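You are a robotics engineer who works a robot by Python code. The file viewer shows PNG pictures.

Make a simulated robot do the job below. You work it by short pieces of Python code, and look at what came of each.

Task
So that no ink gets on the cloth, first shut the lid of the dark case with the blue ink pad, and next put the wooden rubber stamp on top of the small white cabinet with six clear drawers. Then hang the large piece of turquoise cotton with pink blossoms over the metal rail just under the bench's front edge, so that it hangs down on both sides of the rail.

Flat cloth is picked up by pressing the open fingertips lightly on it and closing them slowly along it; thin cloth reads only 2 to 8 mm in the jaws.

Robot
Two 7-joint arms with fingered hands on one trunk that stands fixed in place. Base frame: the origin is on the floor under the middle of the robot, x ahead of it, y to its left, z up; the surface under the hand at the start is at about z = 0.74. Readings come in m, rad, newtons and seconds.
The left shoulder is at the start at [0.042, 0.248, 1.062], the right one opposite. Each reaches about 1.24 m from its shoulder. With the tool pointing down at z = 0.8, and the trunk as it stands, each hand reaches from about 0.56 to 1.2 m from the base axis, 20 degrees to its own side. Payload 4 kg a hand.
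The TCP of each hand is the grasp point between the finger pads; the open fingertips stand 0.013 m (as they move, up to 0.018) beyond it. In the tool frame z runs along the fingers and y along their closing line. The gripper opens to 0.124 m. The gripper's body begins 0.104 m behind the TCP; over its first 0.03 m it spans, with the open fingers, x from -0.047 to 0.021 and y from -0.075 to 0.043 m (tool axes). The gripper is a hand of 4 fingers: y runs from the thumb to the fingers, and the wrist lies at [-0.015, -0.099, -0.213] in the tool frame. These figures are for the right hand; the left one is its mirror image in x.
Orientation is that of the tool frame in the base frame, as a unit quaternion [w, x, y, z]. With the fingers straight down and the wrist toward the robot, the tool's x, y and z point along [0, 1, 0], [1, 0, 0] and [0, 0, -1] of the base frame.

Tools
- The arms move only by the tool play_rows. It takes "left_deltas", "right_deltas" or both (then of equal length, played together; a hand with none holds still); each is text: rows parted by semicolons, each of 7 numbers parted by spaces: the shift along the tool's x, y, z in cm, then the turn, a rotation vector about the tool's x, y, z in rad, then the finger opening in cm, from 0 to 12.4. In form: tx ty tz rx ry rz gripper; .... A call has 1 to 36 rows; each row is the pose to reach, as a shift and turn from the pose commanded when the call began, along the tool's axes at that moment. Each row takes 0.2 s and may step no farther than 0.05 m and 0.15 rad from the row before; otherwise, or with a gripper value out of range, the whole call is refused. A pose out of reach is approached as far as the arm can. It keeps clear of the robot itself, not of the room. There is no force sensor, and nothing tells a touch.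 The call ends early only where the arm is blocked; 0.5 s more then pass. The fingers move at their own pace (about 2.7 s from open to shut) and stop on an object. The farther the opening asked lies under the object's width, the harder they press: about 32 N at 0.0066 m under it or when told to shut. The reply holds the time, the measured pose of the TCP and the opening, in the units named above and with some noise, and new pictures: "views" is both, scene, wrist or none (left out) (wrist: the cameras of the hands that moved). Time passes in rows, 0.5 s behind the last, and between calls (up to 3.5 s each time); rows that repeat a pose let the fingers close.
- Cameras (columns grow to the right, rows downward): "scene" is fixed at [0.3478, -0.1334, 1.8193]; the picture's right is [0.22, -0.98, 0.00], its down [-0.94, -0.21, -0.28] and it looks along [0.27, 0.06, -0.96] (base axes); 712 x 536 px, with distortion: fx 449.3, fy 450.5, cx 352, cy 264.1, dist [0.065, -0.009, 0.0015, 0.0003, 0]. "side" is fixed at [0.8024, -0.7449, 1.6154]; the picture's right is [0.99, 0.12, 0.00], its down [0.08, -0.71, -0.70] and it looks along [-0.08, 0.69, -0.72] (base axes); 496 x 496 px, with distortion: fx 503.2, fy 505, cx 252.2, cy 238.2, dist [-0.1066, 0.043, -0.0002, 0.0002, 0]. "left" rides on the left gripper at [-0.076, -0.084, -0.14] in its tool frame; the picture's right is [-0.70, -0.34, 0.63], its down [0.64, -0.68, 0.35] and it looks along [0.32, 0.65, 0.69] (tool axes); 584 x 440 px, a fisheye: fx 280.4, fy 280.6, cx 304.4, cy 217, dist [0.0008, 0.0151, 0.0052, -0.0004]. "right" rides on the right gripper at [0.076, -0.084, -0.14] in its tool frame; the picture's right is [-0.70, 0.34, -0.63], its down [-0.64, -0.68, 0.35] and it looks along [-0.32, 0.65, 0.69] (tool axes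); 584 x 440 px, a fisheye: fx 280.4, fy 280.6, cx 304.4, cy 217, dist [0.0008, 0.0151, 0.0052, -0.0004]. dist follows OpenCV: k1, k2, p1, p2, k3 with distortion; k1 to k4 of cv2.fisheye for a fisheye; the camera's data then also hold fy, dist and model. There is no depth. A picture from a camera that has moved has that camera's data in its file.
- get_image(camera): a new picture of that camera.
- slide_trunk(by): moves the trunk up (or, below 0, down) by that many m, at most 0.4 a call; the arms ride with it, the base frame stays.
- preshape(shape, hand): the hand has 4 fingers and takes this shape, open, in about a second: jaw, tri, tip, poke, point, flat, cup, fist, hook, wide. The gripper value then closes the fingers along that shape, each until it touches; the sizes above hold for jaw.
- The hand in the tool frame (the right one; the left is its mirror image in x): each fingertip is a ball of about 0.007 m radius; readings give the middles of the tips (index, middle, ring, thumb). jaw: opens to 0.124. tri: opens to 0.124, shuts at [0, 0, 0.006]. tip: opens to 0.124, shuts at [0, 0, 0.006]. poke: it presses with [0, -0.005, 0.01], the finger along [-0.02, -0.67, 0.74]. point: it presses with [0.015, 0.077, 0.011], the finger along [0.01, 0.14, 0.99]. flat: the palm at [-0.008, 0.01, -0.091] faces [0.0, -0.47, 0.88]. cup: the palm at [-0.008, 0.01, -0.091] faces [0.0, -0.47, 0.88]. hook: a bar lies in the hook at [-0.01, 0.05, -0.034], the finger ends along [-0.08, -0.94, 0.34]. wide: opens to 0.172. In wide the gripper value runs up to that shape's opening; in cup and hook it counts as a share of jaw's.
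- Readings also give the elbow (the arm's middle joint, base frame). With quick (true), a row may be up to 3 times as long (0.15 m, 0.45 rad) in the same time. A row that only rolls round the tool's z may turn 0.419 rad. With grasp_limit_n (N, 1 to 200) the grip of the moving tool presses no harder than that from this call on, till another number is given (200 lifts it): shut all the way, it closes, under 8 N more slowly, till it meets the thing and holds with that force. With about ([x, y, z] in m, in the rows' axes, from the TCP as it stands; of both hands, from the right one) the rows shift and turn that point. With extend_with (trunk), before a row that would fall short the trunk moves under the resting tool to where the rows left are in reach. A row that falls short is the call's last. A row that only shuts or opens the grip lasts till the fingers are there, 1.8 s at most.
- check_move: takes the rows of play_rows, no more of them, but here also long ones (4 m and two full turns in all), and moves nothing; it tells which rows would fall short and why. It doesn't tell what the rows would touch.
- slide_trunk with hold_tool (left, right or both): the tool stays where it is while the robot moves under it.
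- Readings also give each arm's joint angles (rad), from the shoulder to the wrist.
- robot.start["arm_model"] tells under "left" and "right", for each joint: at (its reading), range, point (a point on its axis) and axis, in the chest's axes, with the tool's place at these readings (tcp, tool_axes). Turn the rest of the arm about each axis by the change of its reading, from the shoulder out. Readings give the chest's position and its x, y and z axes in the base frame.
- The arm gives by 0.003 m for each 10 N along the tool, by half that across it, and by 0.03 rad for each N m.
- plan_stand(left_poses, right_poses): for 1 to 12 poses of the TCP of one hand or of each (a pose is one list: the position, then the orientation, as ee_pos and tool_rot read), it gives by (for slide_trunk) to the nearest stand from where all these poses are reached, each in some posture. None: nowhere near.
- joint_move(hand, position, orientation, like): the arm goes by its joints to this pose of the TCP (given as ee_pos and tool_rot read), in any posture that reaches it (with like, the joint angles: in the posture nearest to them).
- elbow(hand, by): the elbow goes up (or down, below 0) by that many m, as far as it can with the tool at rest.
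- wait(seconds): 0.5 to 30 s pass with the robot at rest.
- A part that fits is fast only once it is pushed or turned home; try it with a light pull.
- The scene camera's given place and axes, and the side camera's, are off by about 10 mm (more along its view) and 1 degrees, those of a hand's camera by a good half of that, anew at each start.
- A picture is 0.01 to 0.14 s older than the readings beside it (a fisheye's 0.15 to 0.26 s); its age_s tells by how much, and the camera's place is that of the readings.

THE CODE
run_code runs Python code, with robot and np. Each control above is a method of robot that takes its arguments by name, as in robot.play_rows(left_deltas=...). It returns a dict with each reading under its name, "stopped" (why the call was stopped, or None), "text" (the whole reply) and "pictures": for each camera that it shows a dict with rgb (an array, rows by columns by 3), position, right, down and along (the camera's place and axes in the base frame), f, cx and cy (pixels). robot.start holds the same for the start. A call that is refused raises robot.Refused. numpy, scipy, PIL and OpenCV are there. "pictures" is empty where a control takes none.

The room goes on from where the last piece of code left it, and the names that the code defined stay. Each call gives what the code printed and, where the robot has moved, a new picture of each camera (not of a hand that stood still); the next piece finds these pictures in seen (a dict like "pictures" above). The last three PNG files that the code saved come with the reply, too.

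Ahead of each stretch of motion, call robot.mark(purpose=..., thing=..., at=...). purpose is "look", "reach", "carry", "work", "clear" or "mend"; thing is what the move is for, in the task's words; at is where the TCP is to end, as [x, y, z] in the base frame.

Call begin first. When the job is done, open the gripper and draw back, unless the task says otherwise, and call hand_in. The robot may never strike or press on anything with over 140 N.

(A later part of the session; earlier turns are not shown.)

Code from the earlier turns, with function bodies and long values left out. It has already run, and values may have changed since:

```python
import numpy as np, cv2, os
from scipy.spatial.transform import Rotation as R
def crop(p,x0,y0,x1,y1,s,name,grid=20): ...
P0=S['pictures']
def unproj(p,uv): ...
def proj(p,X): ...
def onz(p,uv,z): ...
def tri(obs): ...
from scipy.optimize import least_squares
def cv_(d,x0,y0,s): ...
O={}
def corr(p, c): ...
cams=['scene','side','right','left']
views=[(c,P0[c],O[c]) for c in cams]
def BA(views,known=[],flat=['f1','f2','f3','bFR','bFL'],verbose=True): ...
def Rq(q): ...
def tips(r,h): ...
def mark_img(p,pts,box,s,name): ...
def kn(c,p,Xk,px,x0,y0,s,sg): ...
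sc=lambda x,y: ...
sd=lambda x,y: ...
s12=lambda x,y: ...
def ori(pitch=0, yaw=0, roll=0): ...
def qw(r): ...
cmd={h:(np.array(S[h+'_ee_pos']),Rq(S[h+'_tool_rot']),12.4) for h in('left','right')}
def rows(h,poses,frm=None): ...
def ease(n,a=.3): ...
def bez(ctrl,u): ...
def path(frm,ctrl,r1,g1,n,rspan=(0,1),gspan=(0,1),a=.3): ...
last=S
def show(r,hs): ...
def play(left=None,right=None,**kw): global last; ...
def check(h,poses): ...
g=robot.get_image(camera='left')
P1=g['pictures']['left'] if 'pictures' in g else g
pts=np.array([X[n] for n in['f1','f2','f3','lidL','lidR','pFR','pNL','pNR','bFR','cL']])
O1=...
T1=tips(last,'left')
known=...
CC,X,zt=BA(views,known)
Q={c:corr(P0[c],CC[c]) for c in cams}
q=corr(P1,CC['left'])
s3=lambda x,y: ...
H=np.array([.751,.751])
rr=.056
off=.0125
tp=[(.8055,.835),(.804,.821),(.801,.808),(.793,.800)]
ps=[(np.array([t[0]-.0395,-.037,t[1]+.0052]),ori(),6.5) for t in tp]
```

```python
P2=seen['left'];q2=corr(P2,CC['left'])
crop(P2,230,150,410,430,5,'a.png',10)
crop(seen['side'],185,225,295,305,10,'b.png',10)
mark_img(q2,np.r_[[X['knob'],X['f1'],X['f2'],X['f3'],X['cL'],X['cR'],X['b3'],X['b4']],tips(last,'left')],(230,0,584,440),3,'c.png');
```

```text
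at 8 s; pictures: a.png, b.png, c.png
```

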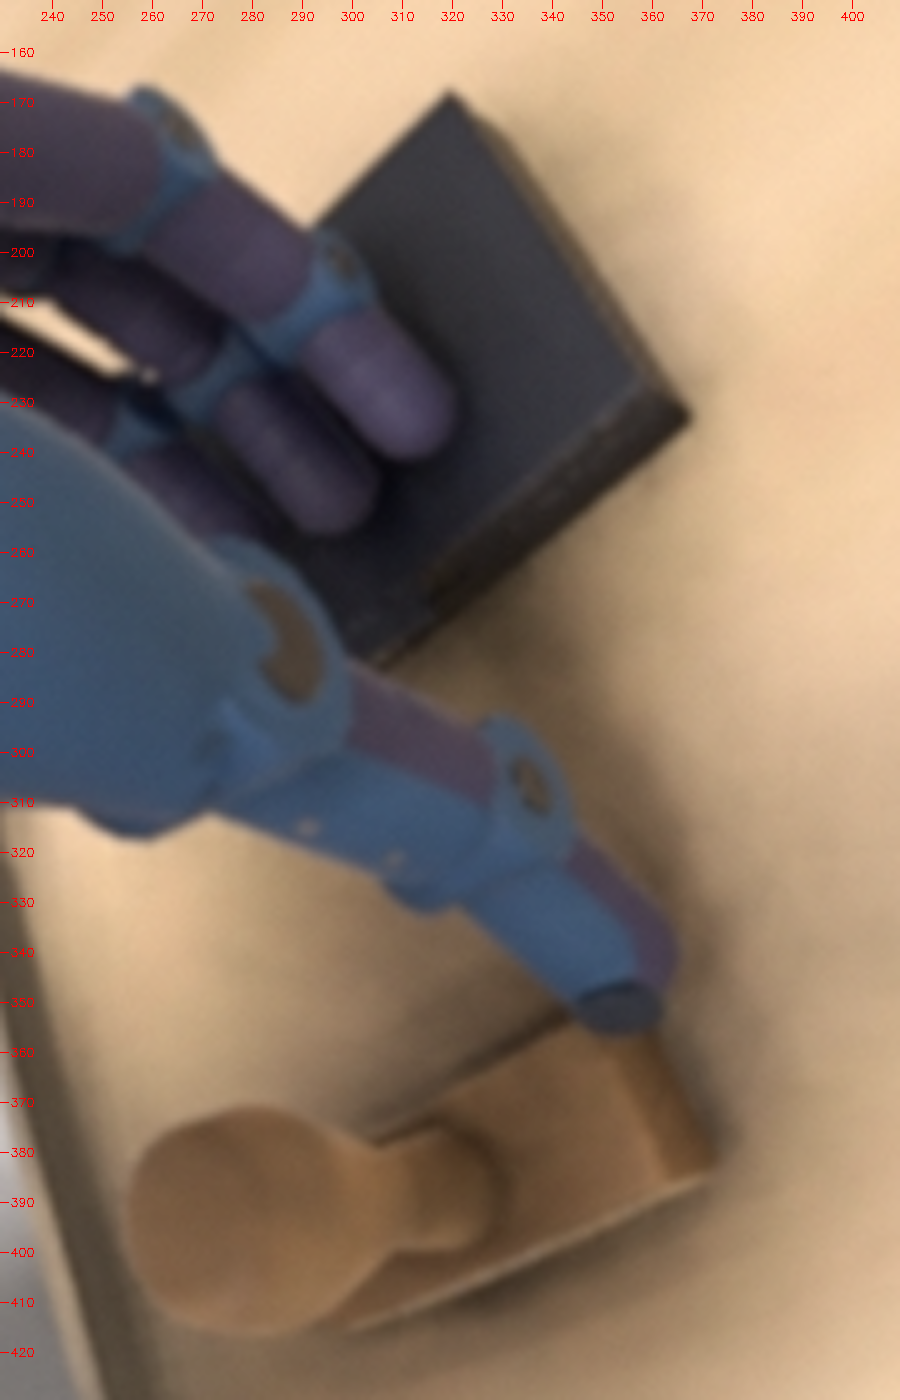

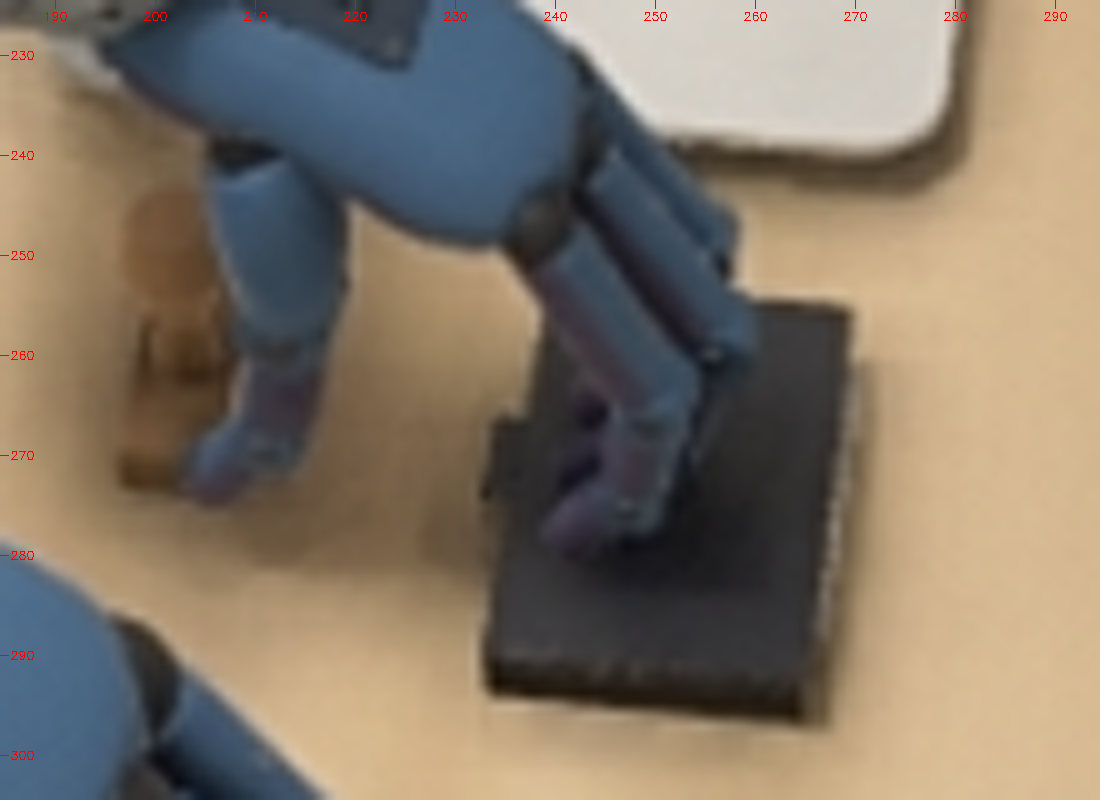

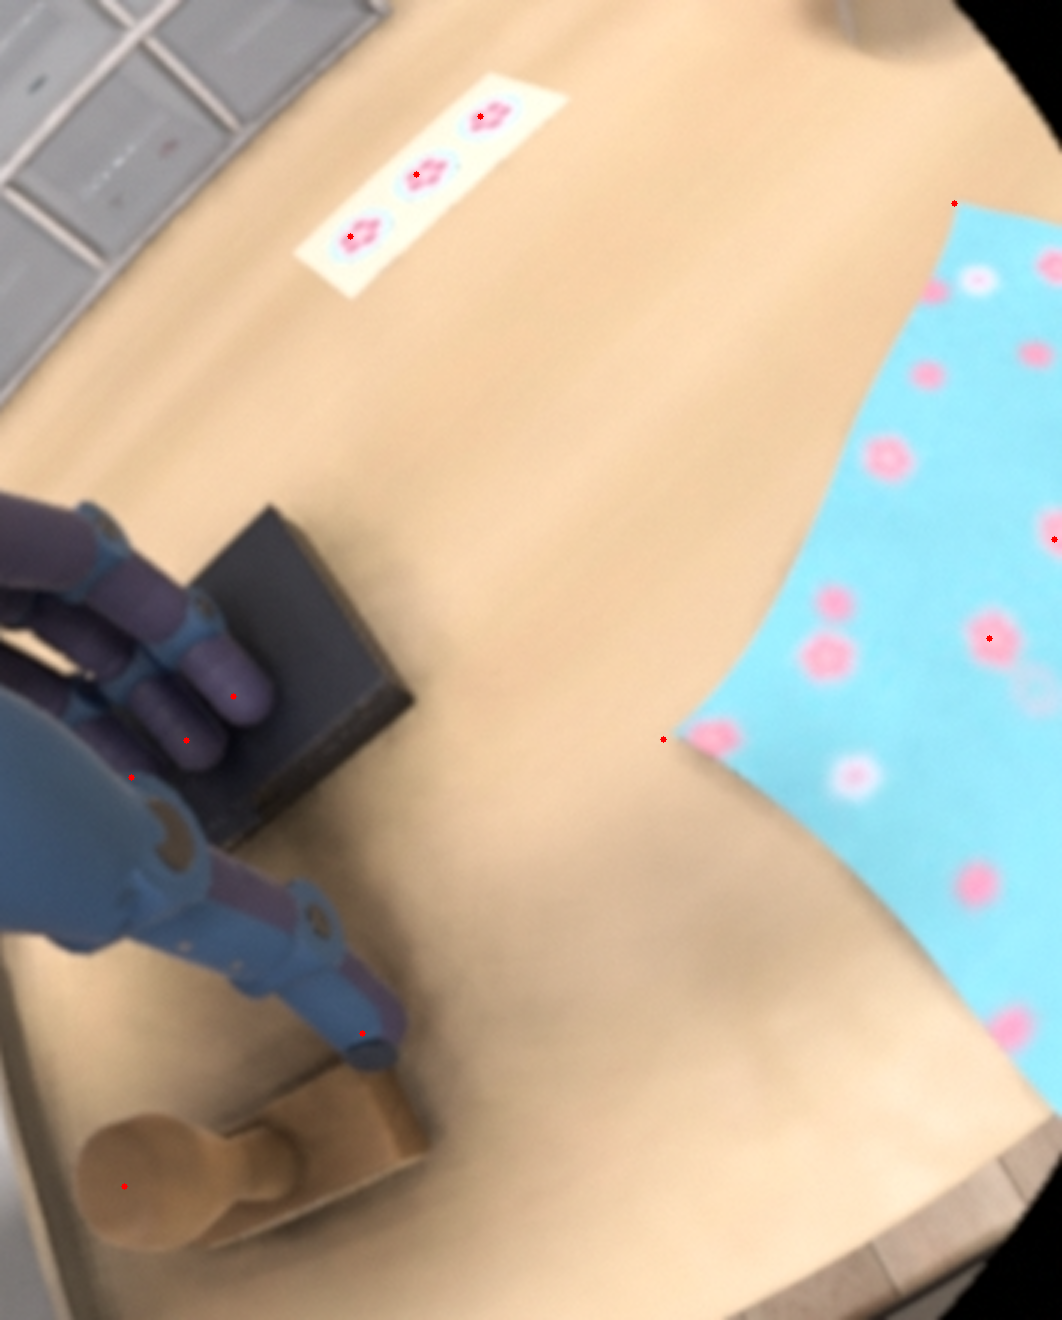

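```python
O2=cv_(dict(f1=(361,234),f2=(426,174),f3=(490,116),cR=(957,202),cL=(676,736),b4=(994,638),knob=(151,1181),bFR=(388,12)),230,0,3)
O2['sNR']=(230+668/5-.5,150+1183/5-.5);O['scene']['sNR']=sc(490,447);O['side']['sNR']=sd(843,510)
views.append(('left',P2,O2))
T2=tips(last,'left')
known+=[kn('side',seen['side'],T2[0],(578,528),185,225,10,1),kn('side',seen['side'],T2[3],(213,476),185,225,10,1)]
CC,X,zt=BA(views,known)
Q={c:corr(P0[c],CC[c]) for c in cams};q2=corr(P2,CC['left'])
d=np.linalg.norm(X['knob']-q2['position']);a=unproj(q2,[(280,370.5),(280,416)]);print('dia',np.arccos(a[0]@a[1])*d)
```

```text
cost 79.05587472165402 table 0.739558263894691
scene [ 0.0078  0.0055 -0.0123  0.0142  0.0044 -0.0021]
side [-0.0004 -0.0038  0.0082 -0.0044 -0.0024 -0.008 ]
right [ 0.0074  0.0003 -0.0061 -0.002  -0.0078 -0.0077]
left [-0.0018 -0.0014  0.0075 -0.0027 -0.0013 -0.0007]
b1 [ 0.552  -0.2422  0.741 ] [[-0.0, 0.1], [-0.0, -0.0], [0.0, -0.0]]
b2 [ 0.6467 -0.2599  0.7394] [[-0.0, 0.0], [-0.0, 0.0], [0.0, -0.0]]
b3 [ 0.6068 -0.2024  0.7389] [[0.0, 0.1], [0.0, -0.1]]
b4 [ 0.6028 -0.1766  0.7412] [[0.1, -0.0], [0.1, -0.2], [0.1, 0.1]]
bFL [0.9747 0.0292 0.7398] [[0.1, -0.1], [-0.2, 0.3], [-0.2, -0.0]]
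bFR [ 0.9758 -0.2646  0.7396] [[-0.3, -0.1], [0.3, -0.4], [0.2, 0.6], [-0.2, 0.3], [0.5, -0.4], [-0.2, 0.2]]
cL [ 0.6324 -0.1158  0.7399] [[-0.5, -0.4], [-0.6, 0.6], [1.3, -0.9], [-0.9, 0.4]]
cR [ 0.6775 -0.2634  0.7395] [[0.2, -0.1], [0.3, -0.3], [0.2, -0.3], [0.3, 0.1]]
dot [ 0.9995 -0.1518  0.8986] [[-0.1, -0.2], [-0.0, 0.3], [-0.4, -0.1], [0.1, -0.2]]
dot2 [ 1.0634 -0.2252  0.8996] [[-0.1, -0.3], [-0.2, 0.1]]
f1 [ 0.8406 -0.1539  0.7394] [[0.2, -0.0], [0.3, -0.1], [0.4, 0.4], [0.2, 0.1], [0.8, -0.0], [-1.6, 0.4]]
f2 [ 0.841  -0.1879  0.7394] [[0.4, -0.1], [0.4, 0.2], [0.2, 0.2], [0.2, 0.3], [0.7, 0.2], [-1.5, 0.0]]
f3 [ 0.8409 -0.222   0.7395] [[0.3, 0.0], [0.1, 0.1], [0.4, 0.3], [0.1, 0.1], [0.5, 0.2], [-1.3, 0.1]]
knob [0.6004 0.0007 0.7896] [[0.1, 0.1], [0.3, 1.2], [-0.2, 0.1]]
lidL [0.7824 0.0358 0.8159] [[-0.3, 0.2], [0.1, -0.5], [-0.1, -0.2], [0.3, 0.5], [0.2, -0.5]]
lidR [ 0.7846 -0.0728  0.8153] [[0.1, -0.6], [0.0, -0.6], [-0.2, -0.2], [0.4, 0.3]]
pFL [0.7442 0.0306 0.75  ] [[0.6, 0.3], [0.0, 0.4], [0.0, -0.8], [-0.0, 0.4]]
pFR [ 0.7455 -0.0669  0.7522] [[-0.3, -0.7], [-0.5, -0.7], [0.2, 0.1], [-0.3, 0.4], [0.4, -0.2]]
pNL [0.6831 0.0296 0.7523] [[-0.0, 0.0], [-0.1, -0.5], [-1.0, -1.1], [0.2, 0.6], [0.5, -1.1]]
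pNR [ 0.685  -0.0669  0.7501] [[-0.9, 0.1], [-0.2, -0.7], [0.4, 0.3], [0.1, -0.2]]
pink [ 0.8308 -0.3573  0.7998] [[0.1, -0.0], [-0.2, 0.2], [-0.1, -0.4]]
rail [ 0.5012 -0.4953  0.6855] [[-0.2, 0.0], [-0.1, -0.0], [0.2, -0.0]]
sNR [ 0.5888 -0.0285  0.7533] [[0.2, 0.3], [-0.2, 0.7], [-0.2, 0.0]]
tBL [1.1291 0.0295 0.8965] [[-0.0, -0.1], [0.1, 0.0]]
tBR [ 1.1319 -0.2643  0.8964] [[0.2, -0.1], [0.2, -0.5], [-0.1, 0.8]]
tFL [0.9716 0.0295 0.896 ] [[-0.1, 0.3], [-0.4, 0.3], [-0.5, -0.3]]
tFR [ 0.9748 -0.2654  0.8943] [[-0.3, 0.8], [0.4, -0.2], [0.6, -0.2], [0.3, 0.3]]
wA [ 0.7307 -0.3279  0.8012] [[0.2, 0.1], [-0.1, 0.1], [-0.1, -0.3]]
wB [ 0.8409 -0.4566  0.7991] [[-0.4, -0.3], [-0.3, 0.2], [0.2, -0.1]]
yL [0.8977 0.2518 0.7413] [[0.0, -0.0], [-0.1, 0.3], [-1.1, 0.2], [-0.4, -0.7]]
yR [0.8894 0.0583 0.7422] [[-0.1, 0.2], [0.1, -0.3], [-0.1, 0.4], [-0.1, -0.3]]
dia 0.02614901629051408
at 8 s; pictures: none, as the robot has not moved
```

```python
K=np.array([.6004,.0008,.791]);Rg=ori(15)
G=K-Rg.apply([0,0,.0035])
ps=path(cmd['left'],[(0.655,-0.042,0.85),(0.585,0.001,0.875),G],Rg,5.2,13,rspan=(.15,.8),gspan=(.6,1))
for p,r_,g_ in ps:
    th=[p+r_.apply(v) for v in([0,-g_/200-.009,.006],[0,-g_/200+.002,-.012],[0,-g_/200+.01,-.04],[0,g_/200+.007,.005])]
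    print(p,[round(float(np.linalg.norm(t-K)),3) for t in th])
```

```text
[ 0.6555 -0.0372  0.7716] [0.048, 0.046, 0.054, 0.105]
[ 0.6551 -0.0374  0.7786] [0.044, 0.045, 0.057, 0.103]
[ 0.6537 -0.0372  0.7897] [0.04, 0.046, 0.062, 0.1]
[ 0.6501 -0.0359  0.8046] [0.038, 0.048, 0.069, 0.097]
[ 0.6437 -0.0327  0.8199] [0.039, 0.053, 0.077, 0.094]
[ 0.6344 -0.0276  0.8331] [0.043, 0.058, 0.084, 0.089]
[ 0.6222 -0.0201  0.8421] [0.047, 0.063, 0.09, 0.084]
[ 0.6084 -0.0107  0.8422] [0.05, 0.063, 0.089, 0.073]
[ 0.5996 -0.0034  0.8301] [0.045, 0.054, 0.079, 0.058]
[ 0.5975 -0.0003  0.8153] [0.04, 0.044, 0.066, 0.045]
[0.5981 0.0006 0.8042] [0.037, 0.036, 0.056, 0.038]
[0.599  0.0008 0.7972] [0.036, 0.031, 0.049, 0.035]
[0.5995 0.0008 0.7944] [0.035, 0.029, 0.046, 0.033]
at 8 s; pictures: none, as the robot has not moved
```

```python
robot.mark(purpose='reach',thing='wooden rubber stamp',at=G.tolist())
r=play(left=ps)
P3=robot.get_image(camera='left')['pictures']['left']
mark_img(corr(P3,CC['left']),np.r_[[K],tips(last,'left')],(230,150,450,400),4,'a.png')
crop(robot.get_image(camera='side')['pictures']['side'],165,205,295,305,8,'b.png',10)
```

```text
t 10.9 stopped None
left pos [ 0.5996 -0.0016  0.7947] err [ 0.0001 -0.0024  0.0003] roterr [ 0.0032  0.0008 -0.0024] grip 0.0518
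 tips [[0.6313, -0.0093, 0.7983], [0.6327, 0.0067, 0.7987], [0.633, 0.0231, 0.8041], [0.5686, -0.0019, 0.7798]] 
 tool tips [[-0.0076, 0.0316, 0.0047], [0.0084, 0.033, 0.0047], [0.0248, 0.0346, -0.0004], [-0.0004, -0.0338, 0.0064]] 
 elbow [0.4669, 0.4867, 0.8806] q [1.312, 0.546, -1.363, 2.311, 0.361, -1.805, 1.47]
at 11 s; pictures: scene, left, side, a.png, b.png
```

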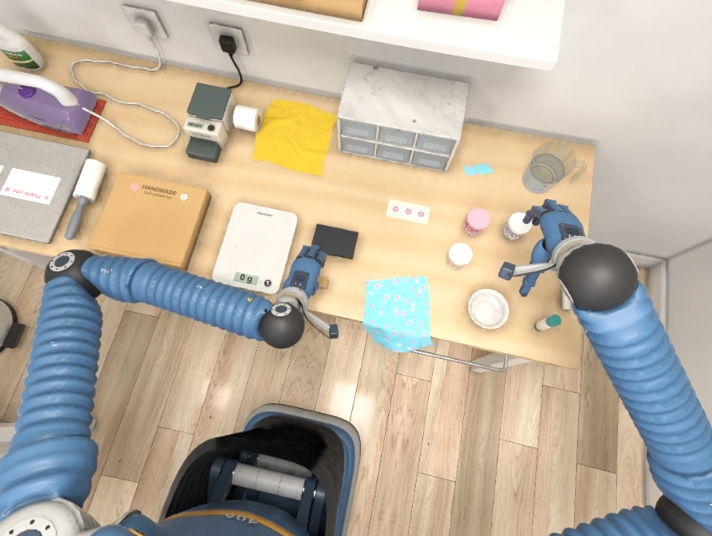

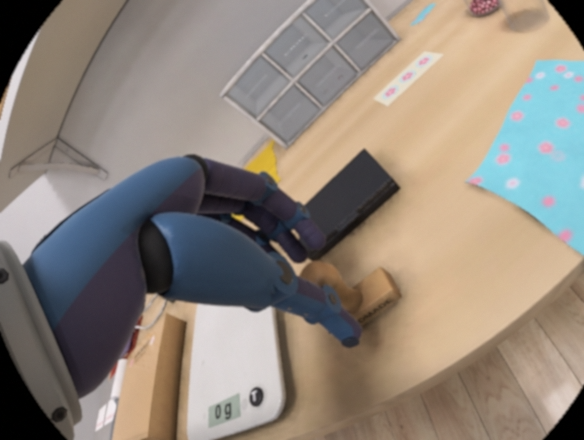

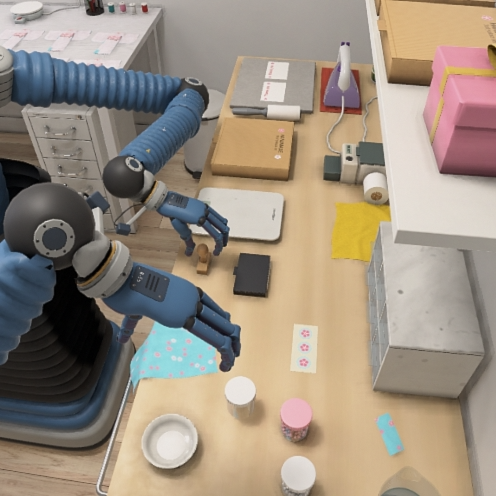

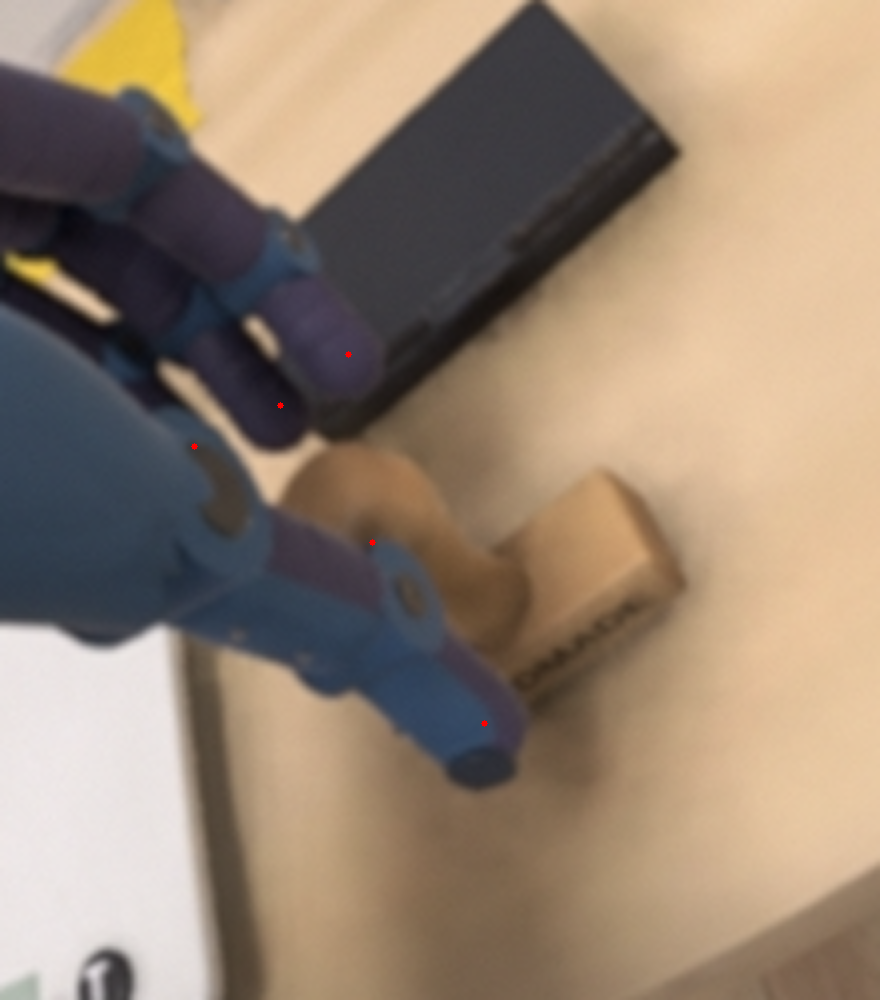

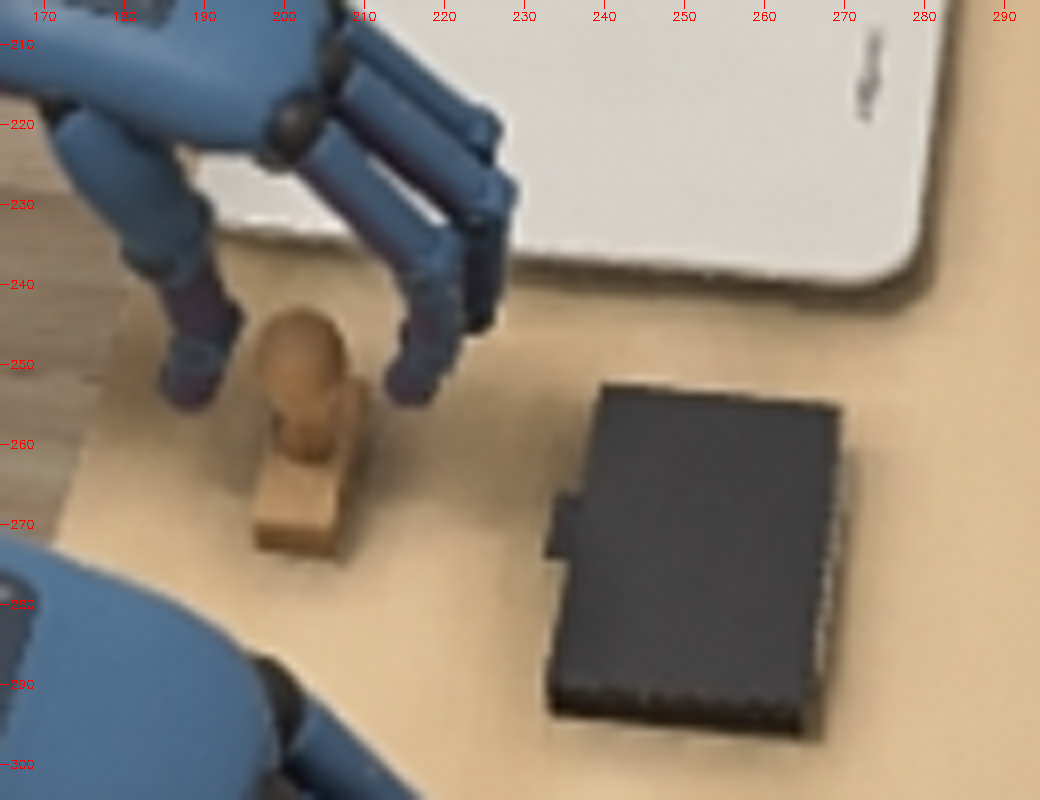

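```python
G2=G+np.array([0.0005,.0018,-.003])
robot.mark(purpose='reach',thing='wooden rubber stamp',at=G2.tolist())
ps=[((G+G2)/2,Rg,4.3),(G2,Rg,3.4),(G2,Rg,0)]
r=play(left=ps,grasp_limit_n=12)
P3=robot.get_image(camera='left')['pictures']['left']
crop(P3,230,150,450,400,4,'a.png')
crop(robot.get_image(camera='side')['pictures']['side'],165,205,295,305,8,'b.png',10)
```

```text
t 12.4 stopped None
left pos [0.6014 0.0012 0.7904] err [ 0.0014 -0.0014 -0.001 ] roterr [ 0.0032  0.0008 -0.0024] grip 0.0232
 tips [[0.624, -0.0073, 0.7916], [0.6228, 0.0103, 0.7905], [0.6165, 0.0255, 0.7944], [0.5874, 0.0012, 0.7799]] 
 tool tips [[-0.0084, 0.0222, 0.0047], [0.0092, 0.0207, 0.0055], [0.0243, 0.0155, 0.0001], [-0.0001, -0.0162, 0.0065]] 
 elbow [0.4659, 0.4915, 0.884] q [1.309, 0.55, -1.365, 2.309, 0.356, -1.799, 1.468]
at 12 s; pictures: scene, left, side, a.png, b.png
```

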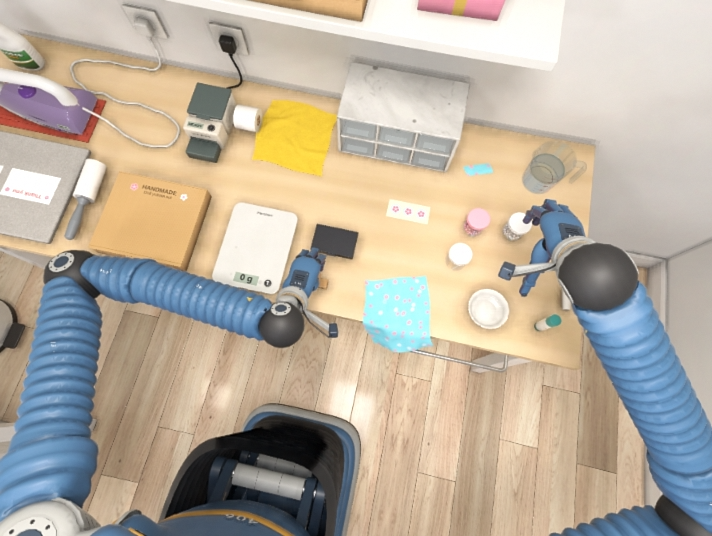

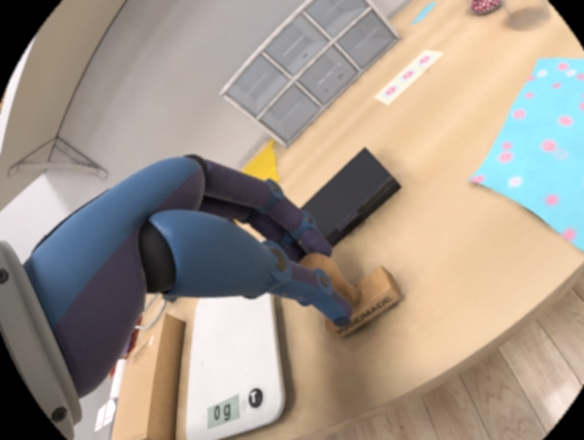

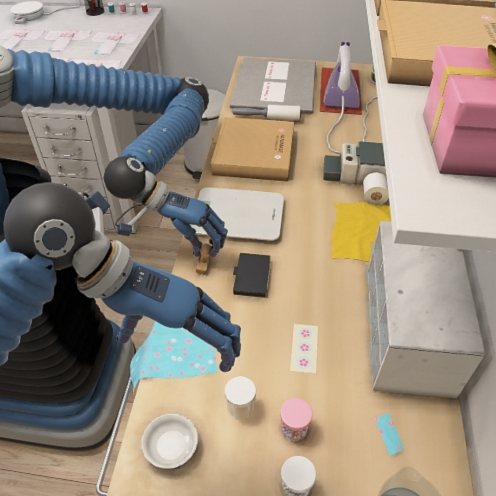

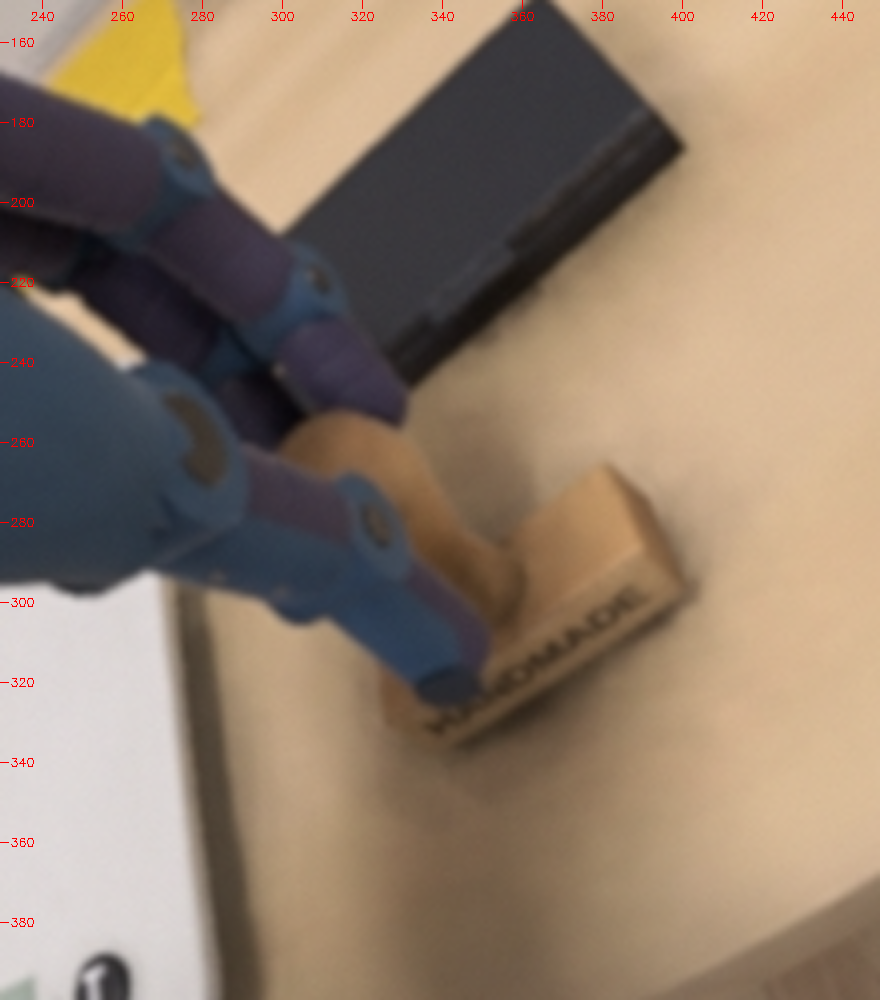

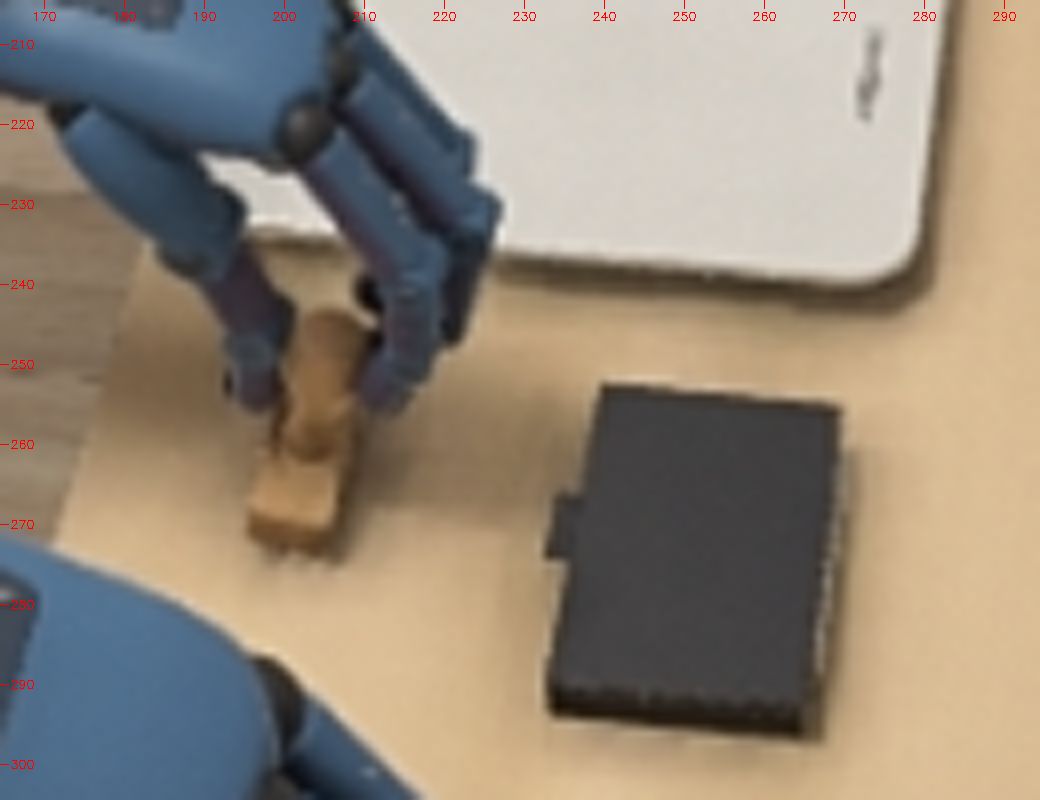

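```python
Hv=np.array([1.04,-.09,.968])
ps=path(cmd['left'],[(0.60,0,0.95),(0.80,-0.05,1.01),Hv],ori(22),0,20,rspan=(.1,.8))
print(np.array([p[0] for p in ps]))
check('left',ps)
robot.mark(purpose='carry',thing='wooden rubber stamp to the top of the small white cabinet',at=Hv.tolist())
r=play(left=ps)
P4=robot.get_image(camera='left')['pictures']['left']
crop(P4,230,150,450,400,4,'a.png')
crop(robot.get_image(camera='side')['pictures']['side'],340,170,470,300,8,'b.png',10)
crop(robot.get_image(camera='scene')['pictures']['scene'],320,40,470,190,7,'c.png',10)
```

```text
[[ 0.6001  0.0025  0.7962]
 [ 0.6007  0.0022  0.8071]
 [ 0.603   0.0013  0.8239]
 [ 0.609  -0.0005  0.8461]
 [ 0.6212 -0.0038  0.8723]
 [ 0.6422 -0.0091  0.8999]
 [ 0.6706 -0.016   0.9244]
 [ 0.7029 -0.0236  0.9434]
 [ 0.7375 -0.0313  0.9576]
 [ 0.7735 -0.0392  0.9679]
 [ 0.8102 -0.0469  0.9749]
 [ 0.8475 -0.0545  0.9791]
 [ 0.8849 -0.0619  0.9809]
 [ 0.9225 -0.0691  0.9806]
 [ 0.957  -0.0755  0.9786]
 [ 0.9855 -0.0806  0.9759]
 [ 1.0081 -0.0846  0.973 ]
 [ 1.0246 -0.0874  0.9706]
 [ 1.0353 -0.0892  0.9688]
 [ 1.04   -0.09    0.968 ]]
every row is in reach
left fingertips at the last pose, as now bent (base frame): [[1.062, -0.1, 0.97], [1.061, -0.083, 0.97], [1.055, -0.067, 0.973], [1.028, -0.092, 0.954]]
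t 16.8 stopped None
left pos [ 1.0409 -0.0909  0.9662] err [ 0.0009 -0.0009 -0.0018] roterr [ 0.0022 -0.0003  0.0033] grip 0.0244
 tips [[1.0628, -0.0988, 0.9689], [1.0621, -0.0816, 0.9689], [1.0541, -0.0666, 0.9725], [1.0312, -0.0917, 0.9536]] 
 tool tips [[-0.008, 0.0213, 0.0057], [0.0092, 0.0207, 0.0055], [0.0243, 0.0147, -0.0008], [-0.0008, -0.0137, 0.0081]] 
 elbow [0.5629, 0.283, 1.0206] q [1.621, 0.134, -1.222, 1.127, 0.485, -1.204, 0.998]
at 17 s; pictures: scene, left, side, a.png, b.png, c.png
```

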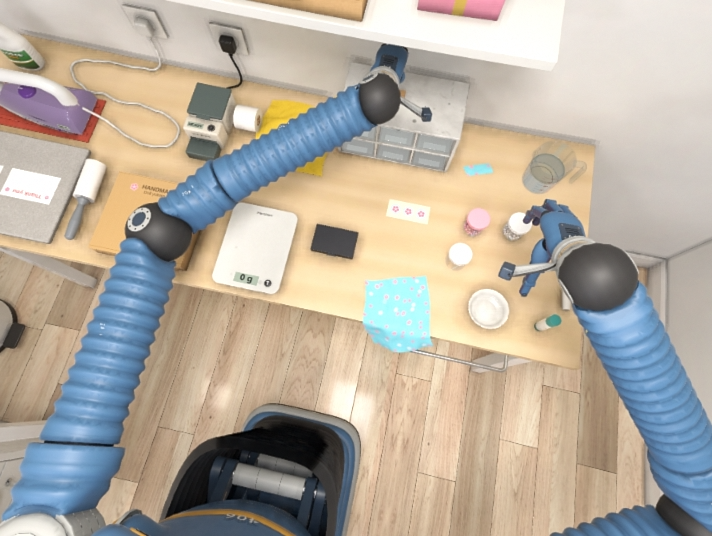

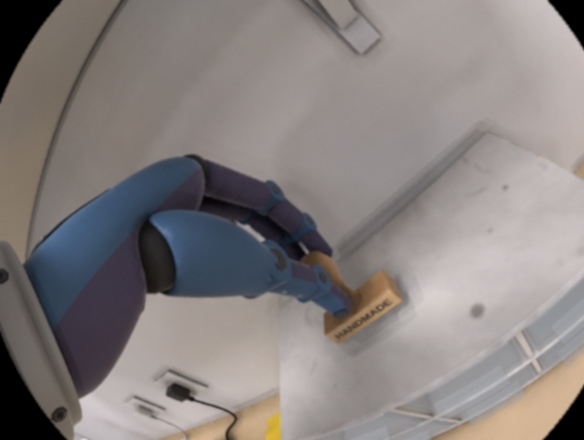

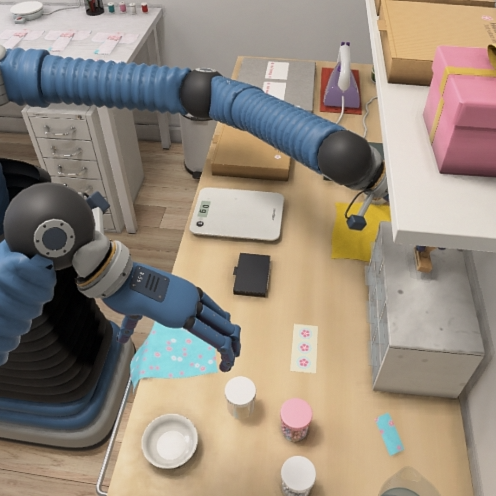

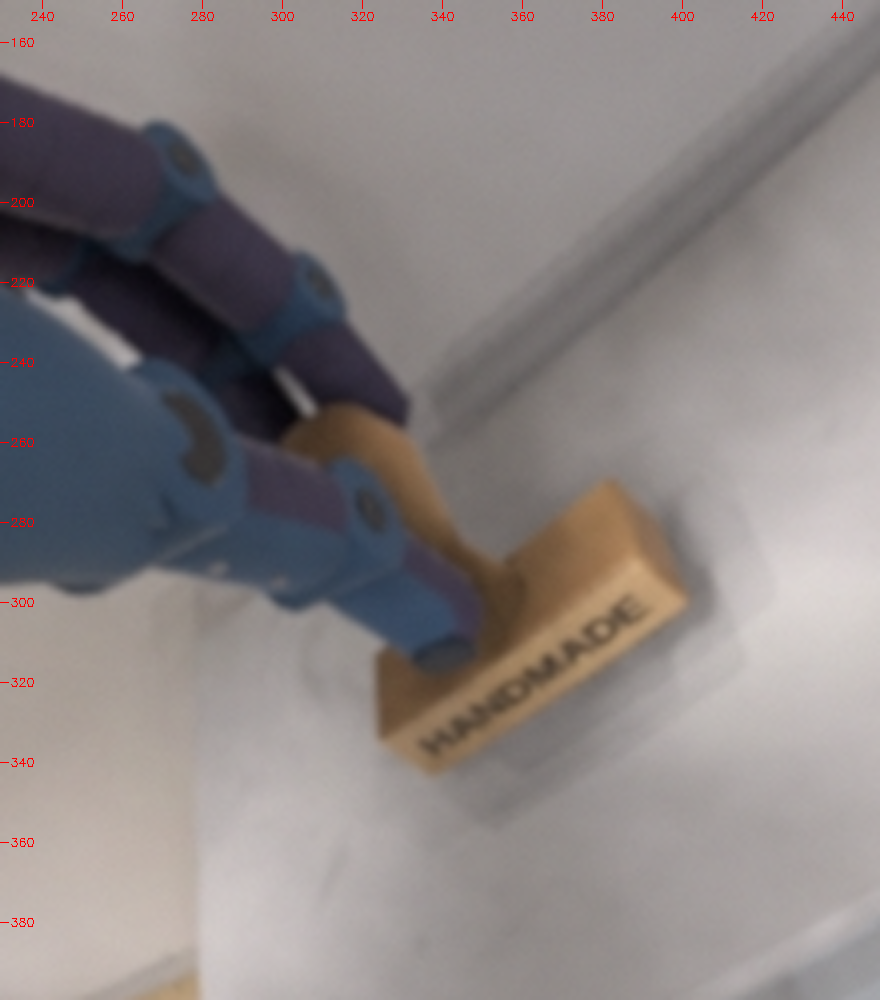

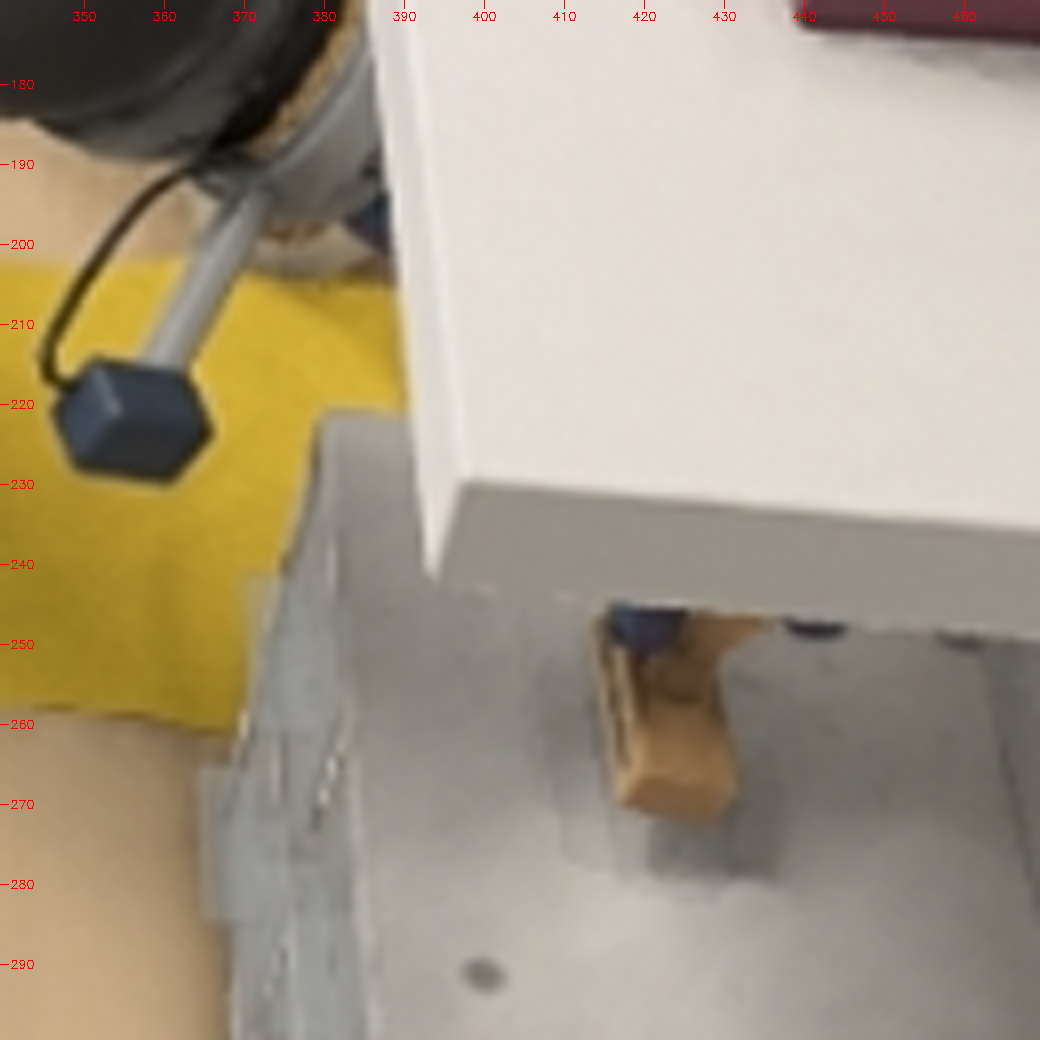

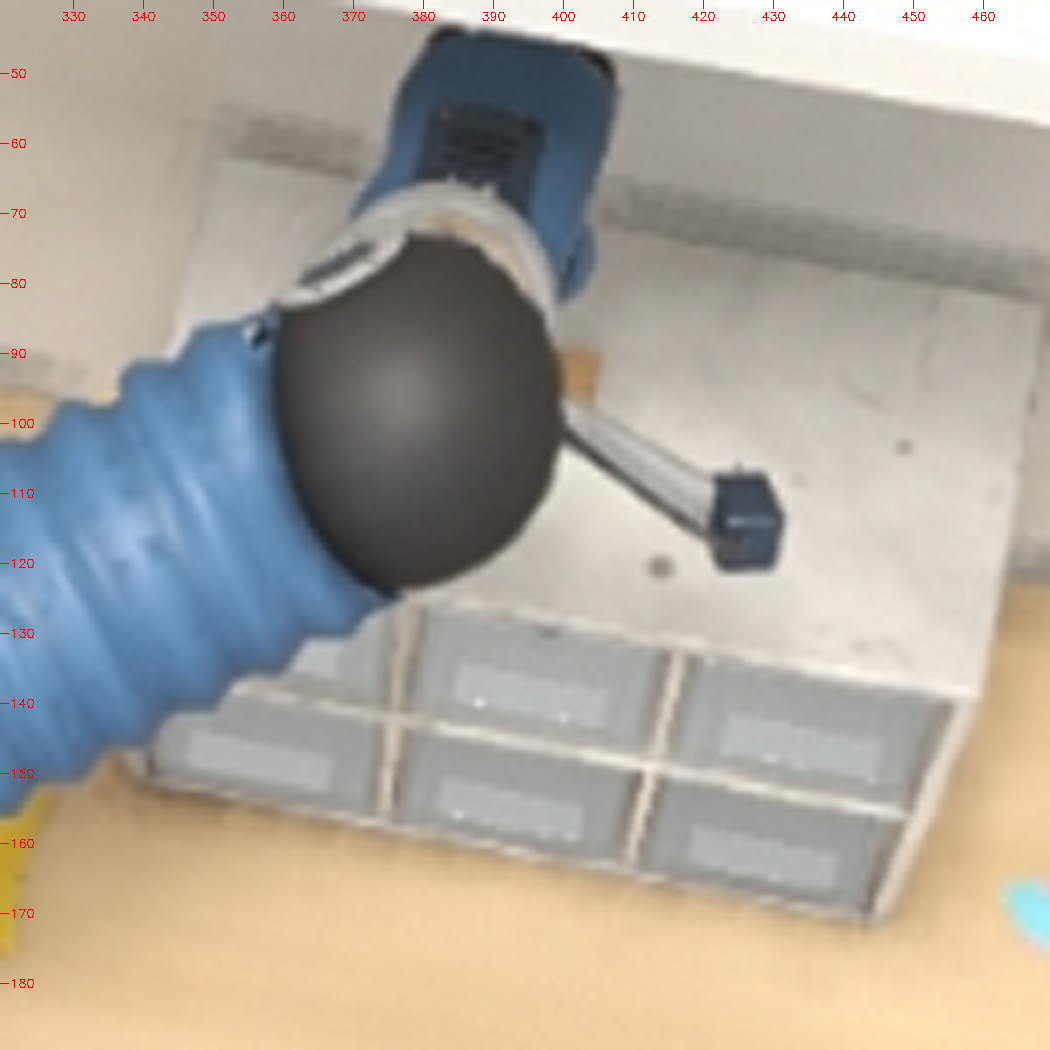

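```python
q4=corr(P4,CC['left'])
w=lambda x,y:np.array((230+x/4-.5,150+y/4-.5)); s8=lambda x,y:np.array((340+x/8-.5,170+y/8-.5))
obsS=[(q4,(1,-1,1),w(610,480)),(q4,(-1,-1,1),w(636,556)),(q4,(-1,-1,0),w(689,600)),(q4,(-1,1,1),w(379,738)),(q4,(-1,1,0),w(434,776)),
(Q['side'],(-1,-1,1),s8(634,768)),(Q['side'],(1,-1,1),s8(738,780)),(Q['side'],(-1,-1,0),s8(617,802)),(Q['side'],(1,-1,0),s8(718,820)),(Q['side'],(-1,1,0),s8(592,620))]
def fs(x):
    r=[];Rr=R.from_rotvec(x[3:6])
    for p,c,uv in obsS:
        r+=list(proj(p,x[:3]+Rr.apply(np.array(c)*x[6:9])+(x[9:12] if p is not q4 else 0))[0]-uv)
    r+=list((x[6:9]-[.012,.0285,.012])/[.0005,.0005,.002])+list(x[9:12]/.003)
    return r
s=least_squares(fs,[1.04,-.09,.92,0,0,0,.012,.0285,.012,0,0,0]);print(s.x,np.degrees(s.x[3:6]),np.round(s.fun,1))
print('dot seen',proj(q4,[X['dot'],X['dot2']]))
print('dot tri',tri([(q4,(477.5,311)),(Q['side'],O['side']['dot']),(Q['scene'],O['scene']['dot'])]),tri([(q4,(505.5,187)),(Q['side'],O['side']['dot2']),(Q['scene'],O['scene']['dot2'])]))
```

```text
[ 1.0425 -0.0919  0.9216 -0.0172  0.1877  0.0091  0.0117  0.0282  0.0134 -0.0045  0.0018  0.0002] [-0.985  10.7573  0.5213] [ 0.4 -1.   0.4  0.3 -0.6  0.3  0.1  0.7 -0.4 -0.   1.1 -0.6  0.2  0.6  0.1 -0.1 -0.5  0.3 -0.1  0.3 -0.7 -0.7  0.7 -1.5  0.6  0.1]
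dot seen [[477.3767 322.2349]
 [507.3917 194.6413]]
dot tri (array([ 1.    , -0.1538,  0.9019]), [array([0.7, 7. ]), array([0.7, 0.1]), array([ 1., -1.])]) (array([ 1.0629, -0.2265,  0.9034]), [array([2.1, 3.6]), array([ 0.2, -0.5]), array([ 0.8, -1. ])])
at 17 s; pictures: none, as the robot has not moved
```

```python
B=s.x[:3].copy();pm=np.array(last['left_ee_pos']);p0,r0,_=cmd['left']
ps=[]
for u,f in zip([.1,.3,.52,.72,.87,.96,1],[.15,.42,.7,.9,1,1,1]):
    dR=R.from_rotvec(-f*np.array([s.x[3],s.x[4],0]))
    ps.append((B+np.array([0,0,-.0240*u])+dR.apply(pm-B)+(p0-pm),dR*r0,0))
print(ps[-1][0])
robot.mark(purpose='carry',thing='wooden rubber stamp onto the small white cabinet',at=ps[-1][0].tolist())
r=play(left=ps)
P5=robot.get_image(camera='left')['pictures']['left']
crop(P5,230,150,450,400,4,'a.png')
crop(robot.get_image(camera='side')['pictures']['side'],340,190,470,320,8,'b.png',10)
```

```text
[ 1.0317 -0.0908  0.9429]
t 18.4 stopped None
left pos [ 1.0306 -0.0912  0.9484] err [-0.0011 -0.0004  0.0055] roterr [-0.0035 -0.0047  0.0023] grip 0.021
 tips [[1.0518, -0.0995, 0.9556], [1.0515, -0.0821, 0.9568], [1.0424, -0.067, 0.9574], [1.0236, -0.0911, 0.9356]] 
 tool tips [[-0.0083, 0.0217, 0.0054], [0.0091, 0.0221, 0.0045], [0.0243, 0.0147, -0.0008], [0.0, -0.0128, 0.0069]] 
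 elbow [0.5554, 0.3123, 0.9919] q [1.571, 0.19, -1.286, 1.269, 0.257, -1.161, 1.168]
at 18 s; pictures: scene, left, side, a.png, b.png
```

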